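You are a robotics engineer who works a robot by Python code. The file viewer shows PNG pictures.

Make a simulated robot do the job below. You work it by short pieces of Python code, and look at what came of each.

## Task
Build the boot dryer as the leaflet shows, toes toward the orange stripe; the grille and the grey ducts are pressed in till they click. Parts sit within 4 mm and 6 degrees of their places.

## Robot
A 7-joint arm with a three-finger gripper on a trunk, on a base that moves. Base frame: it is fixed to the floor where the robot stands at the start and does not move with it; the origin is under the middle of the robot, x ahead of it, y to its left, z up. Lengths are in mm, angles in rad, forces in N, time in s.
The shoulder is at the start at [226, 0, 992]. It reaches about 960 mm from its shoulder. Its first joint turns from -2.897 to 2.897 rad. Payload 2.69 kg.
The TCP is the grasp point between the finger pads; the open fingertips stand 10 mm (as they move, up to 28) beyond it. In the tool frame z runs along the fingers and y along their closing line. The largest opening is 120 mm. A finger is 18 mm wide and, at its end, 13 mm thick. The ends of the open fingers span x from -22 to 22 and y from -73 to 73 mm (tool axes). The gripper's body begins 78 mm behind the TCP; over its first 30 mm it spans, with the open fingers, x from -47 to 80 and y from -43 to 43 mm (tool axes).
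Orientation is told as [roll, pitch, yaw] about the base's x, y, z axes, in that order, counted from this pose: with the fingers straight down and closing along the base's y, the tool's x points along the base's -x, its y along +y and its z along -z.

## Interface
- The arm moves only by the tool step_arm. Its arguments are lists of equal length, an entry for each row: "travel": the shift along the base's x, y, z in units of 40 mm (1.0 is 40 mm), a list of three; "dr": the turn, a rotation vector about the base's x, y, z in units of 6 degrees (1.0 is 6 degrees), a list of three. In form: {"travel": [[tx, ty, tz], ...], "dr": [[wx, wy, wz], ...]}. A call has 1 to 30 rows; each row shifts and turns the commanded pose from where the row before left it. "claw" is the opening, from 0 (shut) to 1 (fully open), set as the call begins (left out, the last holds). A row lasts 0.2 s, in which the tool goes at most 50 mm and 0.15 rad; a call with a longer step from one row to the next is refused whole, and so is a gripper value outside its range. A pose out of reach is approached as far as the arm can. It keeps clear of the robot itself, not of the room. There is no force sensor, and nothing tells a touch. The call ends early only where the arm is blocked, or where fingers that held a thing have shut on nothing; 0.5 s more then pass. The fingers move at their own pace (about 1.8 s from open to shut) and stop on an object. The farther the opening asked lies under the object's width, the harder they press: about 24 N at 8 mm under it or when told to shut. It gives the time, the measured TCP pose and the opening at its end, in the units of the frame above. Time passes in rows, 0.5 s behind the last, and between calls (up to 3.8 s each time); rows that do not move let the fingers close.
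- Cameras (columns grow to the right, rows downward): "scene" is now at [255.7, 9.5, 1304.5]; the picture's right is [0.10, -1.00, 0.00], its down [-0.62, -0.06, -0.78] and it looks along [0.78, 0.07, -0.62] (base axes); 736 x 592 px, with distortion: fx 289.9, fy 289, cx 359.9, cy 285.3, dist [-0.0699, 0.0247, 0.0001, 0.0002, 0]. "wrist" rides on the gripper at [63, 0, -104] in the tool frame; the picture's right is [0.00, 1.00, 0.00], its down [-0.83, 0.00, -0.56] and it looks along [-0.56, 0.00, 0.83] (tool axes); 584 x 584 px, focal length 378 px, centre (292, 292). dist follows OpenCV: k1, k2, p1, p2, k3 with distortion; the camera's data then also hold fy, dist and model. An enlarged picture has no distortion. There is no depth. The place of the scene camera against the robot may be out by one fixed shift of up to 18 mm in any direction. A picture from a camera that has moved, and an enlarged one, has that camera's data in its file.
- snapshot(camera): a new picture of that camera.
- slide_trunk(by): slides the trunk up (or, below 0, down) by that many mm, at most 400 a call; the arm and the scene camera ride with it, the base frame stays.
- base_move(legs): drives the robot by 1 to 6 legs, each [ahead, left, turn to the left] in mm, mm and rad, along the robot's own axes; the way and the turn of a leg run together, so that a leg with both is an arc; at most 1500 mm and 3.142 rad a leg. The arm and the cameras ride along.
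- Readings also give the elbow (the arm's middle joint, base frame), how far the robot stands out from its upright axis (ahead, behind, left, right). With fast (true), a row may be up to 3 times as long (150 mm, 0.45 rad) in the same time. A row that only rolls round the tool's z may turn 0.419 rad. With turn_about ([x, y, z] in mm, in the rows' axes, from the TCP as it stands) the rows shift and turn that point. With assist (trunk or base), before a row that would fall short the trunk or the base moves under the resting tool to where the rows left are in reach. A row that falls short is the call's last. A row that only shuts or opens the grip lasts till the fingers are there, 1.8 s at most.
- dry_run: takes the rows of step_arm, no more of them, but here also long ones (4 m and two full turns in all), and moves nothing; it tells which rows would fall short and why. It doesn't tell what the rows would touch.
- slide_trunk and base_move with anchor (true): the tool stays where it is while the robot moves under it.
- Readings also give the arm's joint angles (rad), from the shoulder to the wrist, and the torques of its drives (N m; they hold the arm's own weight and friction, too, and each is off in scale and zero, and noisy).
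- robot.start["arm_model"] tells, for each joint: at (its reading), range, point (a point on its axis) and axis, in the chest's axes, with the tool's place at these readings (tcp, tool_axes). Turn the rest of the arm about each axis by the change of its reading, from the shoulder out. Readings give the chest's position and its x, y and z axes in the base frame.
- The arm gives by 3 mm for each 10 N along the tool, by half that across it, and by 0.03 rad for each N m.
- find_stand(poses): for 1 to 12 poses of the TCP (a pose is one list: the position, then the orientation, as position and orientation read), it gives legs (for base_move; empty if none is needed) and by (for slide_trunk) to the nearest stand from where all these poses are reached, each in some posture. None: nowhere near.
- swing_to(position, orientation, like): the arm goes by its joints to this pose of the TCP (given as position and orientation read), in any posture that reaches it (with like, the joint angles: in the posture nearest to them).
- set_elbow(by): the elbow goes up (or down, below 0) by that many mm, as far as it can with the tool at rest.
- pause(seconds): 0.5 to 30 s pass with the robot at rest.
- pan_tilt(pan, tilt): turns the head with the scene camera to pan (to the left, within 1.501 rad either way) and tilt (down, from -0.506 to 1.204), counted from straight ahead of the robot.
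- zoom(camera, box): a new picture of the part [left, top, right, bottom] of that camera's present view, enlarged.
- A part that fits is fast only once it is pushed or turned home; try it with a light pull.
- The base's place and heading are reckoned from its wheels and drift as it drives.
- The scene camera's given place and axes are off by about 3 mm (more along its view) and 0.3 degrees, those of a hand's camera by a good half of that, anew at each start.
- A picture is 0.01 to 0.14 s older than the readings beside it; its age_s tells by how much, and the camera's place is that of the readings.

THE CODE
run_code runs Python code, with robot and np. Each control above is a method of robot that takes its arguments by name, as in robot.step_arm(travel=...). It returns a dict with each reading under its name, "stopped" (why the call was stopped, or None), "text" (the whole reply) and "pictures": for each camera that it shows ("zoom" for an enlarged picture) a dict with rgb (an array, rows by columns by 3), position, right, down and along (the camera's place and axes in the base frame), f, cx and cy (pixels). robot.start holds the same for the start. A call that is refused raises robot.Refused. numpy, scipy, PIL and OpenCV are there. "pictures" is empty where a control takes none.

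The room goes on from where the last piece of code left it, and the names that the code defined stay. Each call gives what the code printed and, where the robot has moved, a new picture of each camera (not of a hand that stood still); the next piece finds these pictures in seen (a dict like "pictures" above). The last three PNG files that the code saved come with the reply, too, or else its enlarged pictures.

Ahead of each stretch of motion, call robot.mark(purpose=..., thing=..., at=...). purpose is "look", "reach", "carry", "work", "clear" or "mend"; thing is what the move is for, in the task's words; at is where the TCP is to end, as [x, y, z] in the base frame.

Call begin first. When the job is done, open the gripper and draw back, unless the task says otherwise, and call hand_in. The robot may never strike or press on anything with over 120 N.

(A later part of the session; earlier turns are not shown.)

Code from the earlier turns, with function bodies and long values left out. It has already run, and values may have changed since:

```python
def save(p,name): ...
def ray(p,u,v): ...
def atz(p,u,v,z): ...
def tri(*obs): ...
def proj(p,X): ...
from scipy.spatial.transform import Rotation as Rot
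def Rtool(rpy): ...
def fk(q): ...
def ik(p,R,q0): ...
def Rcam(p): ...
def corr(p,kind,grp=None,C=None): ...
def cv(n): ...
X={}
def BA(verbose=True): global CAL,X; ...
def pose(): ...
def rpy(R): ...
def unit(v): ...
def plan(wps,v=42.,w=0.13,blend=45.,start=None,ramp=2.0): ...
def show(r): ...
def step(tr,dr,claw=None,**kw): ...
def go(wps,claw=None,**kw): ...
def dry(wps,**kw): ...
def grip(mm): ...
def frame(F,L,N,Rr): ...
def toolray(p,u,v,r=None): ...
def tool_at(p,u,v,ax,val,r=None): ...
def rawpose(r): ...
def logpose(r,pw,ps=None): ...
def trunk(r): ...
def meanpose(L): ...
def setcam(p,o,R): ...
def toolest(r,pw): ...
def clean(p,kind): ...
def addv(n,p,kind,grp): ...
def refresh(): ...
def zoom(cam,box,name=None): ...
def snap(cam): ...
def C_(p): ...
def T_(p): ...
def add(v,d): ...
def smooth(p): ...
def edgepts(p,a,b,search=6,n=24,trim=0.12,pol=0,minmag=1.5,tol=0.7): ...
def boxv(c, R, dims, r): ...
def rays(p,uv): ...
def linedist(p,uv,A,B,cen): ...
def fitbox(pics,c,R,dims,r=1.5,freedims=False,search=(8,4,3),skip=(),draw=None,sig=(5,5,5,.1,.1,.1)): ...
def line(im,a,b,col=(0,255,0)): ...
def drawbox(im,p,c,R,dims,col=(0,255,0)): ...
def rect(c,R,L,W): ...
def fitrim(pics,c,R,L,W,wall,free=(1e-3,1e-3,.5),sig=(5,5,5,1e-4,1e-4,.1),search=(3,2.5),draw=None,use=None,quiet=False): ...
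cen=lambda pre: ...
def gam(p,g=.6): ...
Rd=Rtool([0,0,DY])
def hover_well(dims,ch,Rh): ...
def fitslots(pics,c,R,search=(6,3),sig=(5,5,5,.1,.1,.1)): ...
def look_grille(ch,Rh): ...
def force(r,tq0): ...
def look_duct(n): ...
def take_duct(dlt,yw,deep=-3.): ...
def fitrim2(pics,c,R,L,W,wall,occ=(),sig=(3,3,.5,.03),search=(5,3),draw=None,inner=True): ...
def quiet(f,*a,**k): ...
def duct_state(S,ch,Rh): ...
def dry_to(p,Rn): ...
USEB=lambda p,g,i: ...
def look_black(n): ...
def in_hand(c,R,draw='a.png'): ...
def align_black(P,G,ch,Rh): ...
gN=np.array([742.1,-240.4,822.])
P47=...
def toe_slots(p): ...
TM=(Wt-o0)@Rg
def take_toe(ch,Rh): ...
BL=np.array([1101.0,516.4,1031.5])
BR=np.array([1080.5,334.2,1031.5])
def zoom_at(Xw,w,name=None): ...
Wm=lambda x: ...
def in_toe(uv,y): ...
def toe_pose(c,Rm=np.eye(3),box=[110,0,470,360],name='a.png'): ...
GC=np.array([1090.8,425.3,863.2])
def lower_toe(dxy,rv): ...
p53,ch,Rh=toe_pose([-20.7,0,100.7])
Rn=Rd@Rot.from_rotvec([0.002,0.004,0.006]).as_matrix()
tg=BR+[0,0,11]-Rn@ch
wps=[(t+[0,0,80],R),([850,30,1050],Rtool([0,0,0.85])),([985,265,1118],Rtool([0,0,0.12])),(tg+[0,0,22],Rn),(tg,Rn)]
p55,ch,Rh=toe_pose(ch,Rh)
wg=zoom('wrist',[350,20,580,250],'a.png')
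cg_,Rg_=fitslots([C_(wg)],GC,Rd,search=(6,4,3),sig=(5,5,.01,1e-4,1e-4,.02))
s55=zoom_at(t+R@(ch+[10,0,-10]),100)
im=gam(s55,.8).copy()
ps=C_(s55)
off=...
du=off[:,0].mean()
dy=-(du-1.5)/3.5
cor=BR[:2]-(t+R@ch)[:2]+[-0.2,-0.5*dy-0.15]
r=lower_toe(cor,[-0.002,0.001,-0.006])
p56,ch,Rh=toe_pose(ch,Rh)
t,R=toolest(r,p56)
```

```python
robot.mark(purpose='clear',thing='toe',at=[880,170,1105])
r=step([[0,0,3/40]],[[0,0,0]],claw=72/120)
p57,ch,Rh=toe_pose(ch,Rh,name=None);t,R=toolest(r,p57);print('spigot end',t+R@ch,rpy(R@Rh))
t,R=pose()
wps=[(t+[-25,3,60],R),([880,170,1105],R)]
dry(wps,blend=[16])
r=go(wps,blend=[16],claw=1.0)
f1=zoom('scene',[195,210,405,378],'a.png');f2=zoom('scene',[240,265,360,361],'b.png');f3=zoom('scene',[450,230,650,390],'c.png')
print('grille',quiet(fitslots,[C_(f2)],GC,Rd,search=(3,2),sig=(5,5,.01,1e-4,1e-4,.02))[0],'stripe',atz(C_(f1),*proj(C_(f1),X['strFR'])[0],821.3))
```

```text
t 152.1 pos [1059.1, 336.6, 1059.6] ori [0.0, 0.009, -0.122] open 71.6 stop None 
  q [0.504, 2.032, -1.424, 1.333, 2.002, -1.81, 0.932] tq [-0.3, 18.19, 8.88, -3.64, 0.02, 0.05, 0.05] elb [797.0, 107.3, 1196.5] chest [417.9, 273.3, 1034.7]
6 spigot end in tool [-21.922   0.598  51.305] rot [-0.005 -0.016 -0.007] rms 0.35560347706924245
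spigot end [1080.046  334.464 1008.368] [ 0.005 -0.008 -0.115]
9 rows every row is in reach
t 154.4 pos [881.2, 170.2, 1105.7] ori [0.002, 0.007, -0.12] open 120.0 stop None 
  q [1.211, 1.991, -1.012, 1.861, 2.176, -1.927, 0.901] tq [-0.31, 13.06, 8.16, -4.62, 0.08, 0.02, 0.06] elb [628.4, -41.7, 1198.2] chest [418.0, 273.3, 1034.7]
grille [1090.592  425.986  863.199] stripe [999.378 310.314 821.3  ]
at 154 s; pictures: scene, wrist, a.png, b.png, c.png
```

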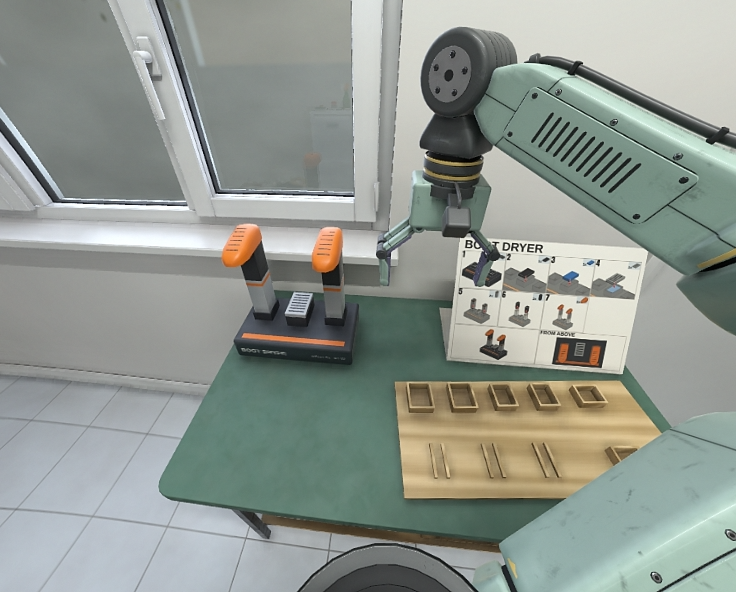

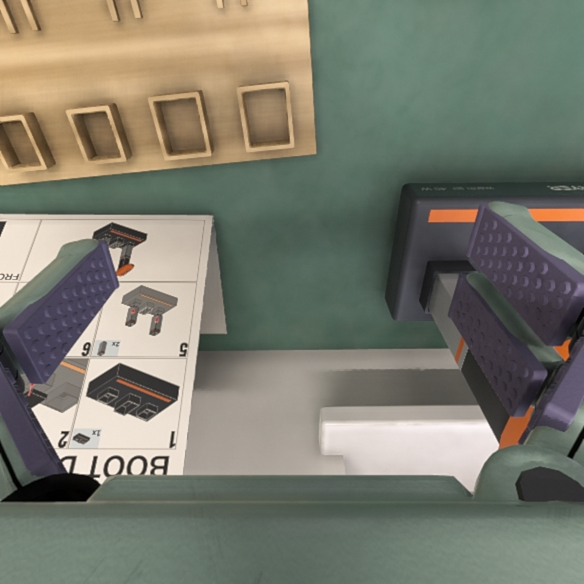

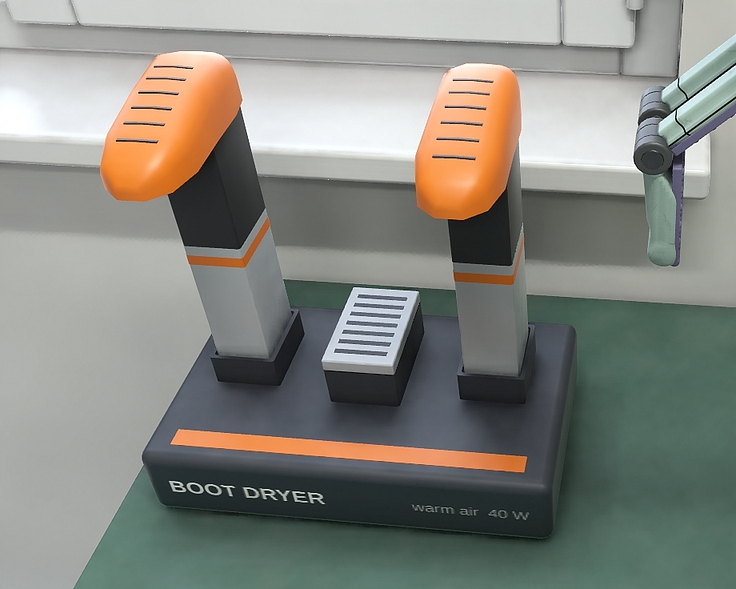

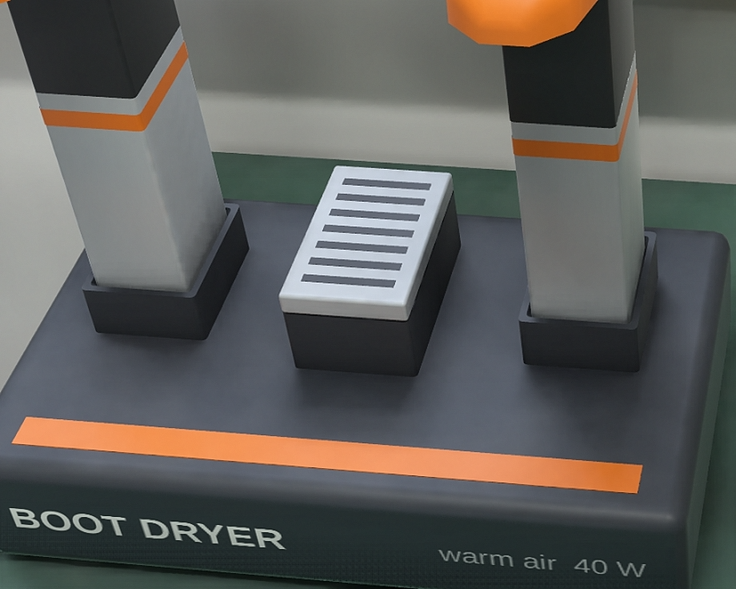

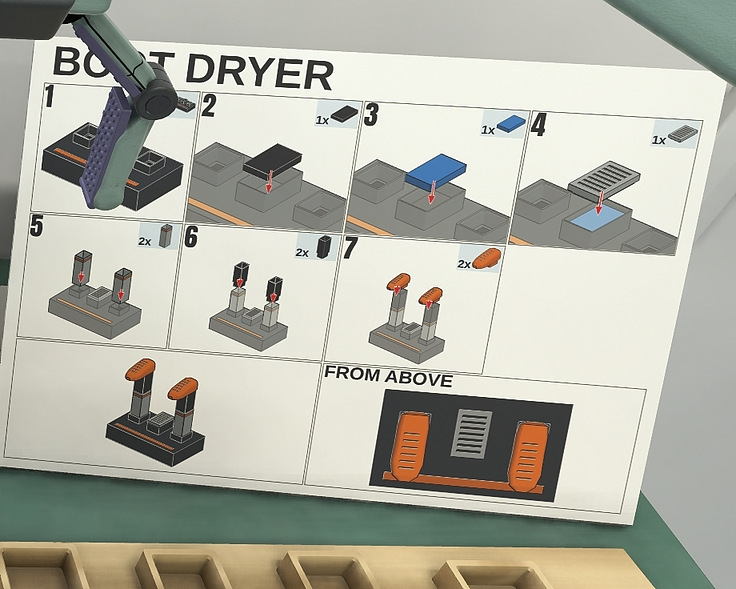

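Request:
hand_in()

```text
Handed in.
```

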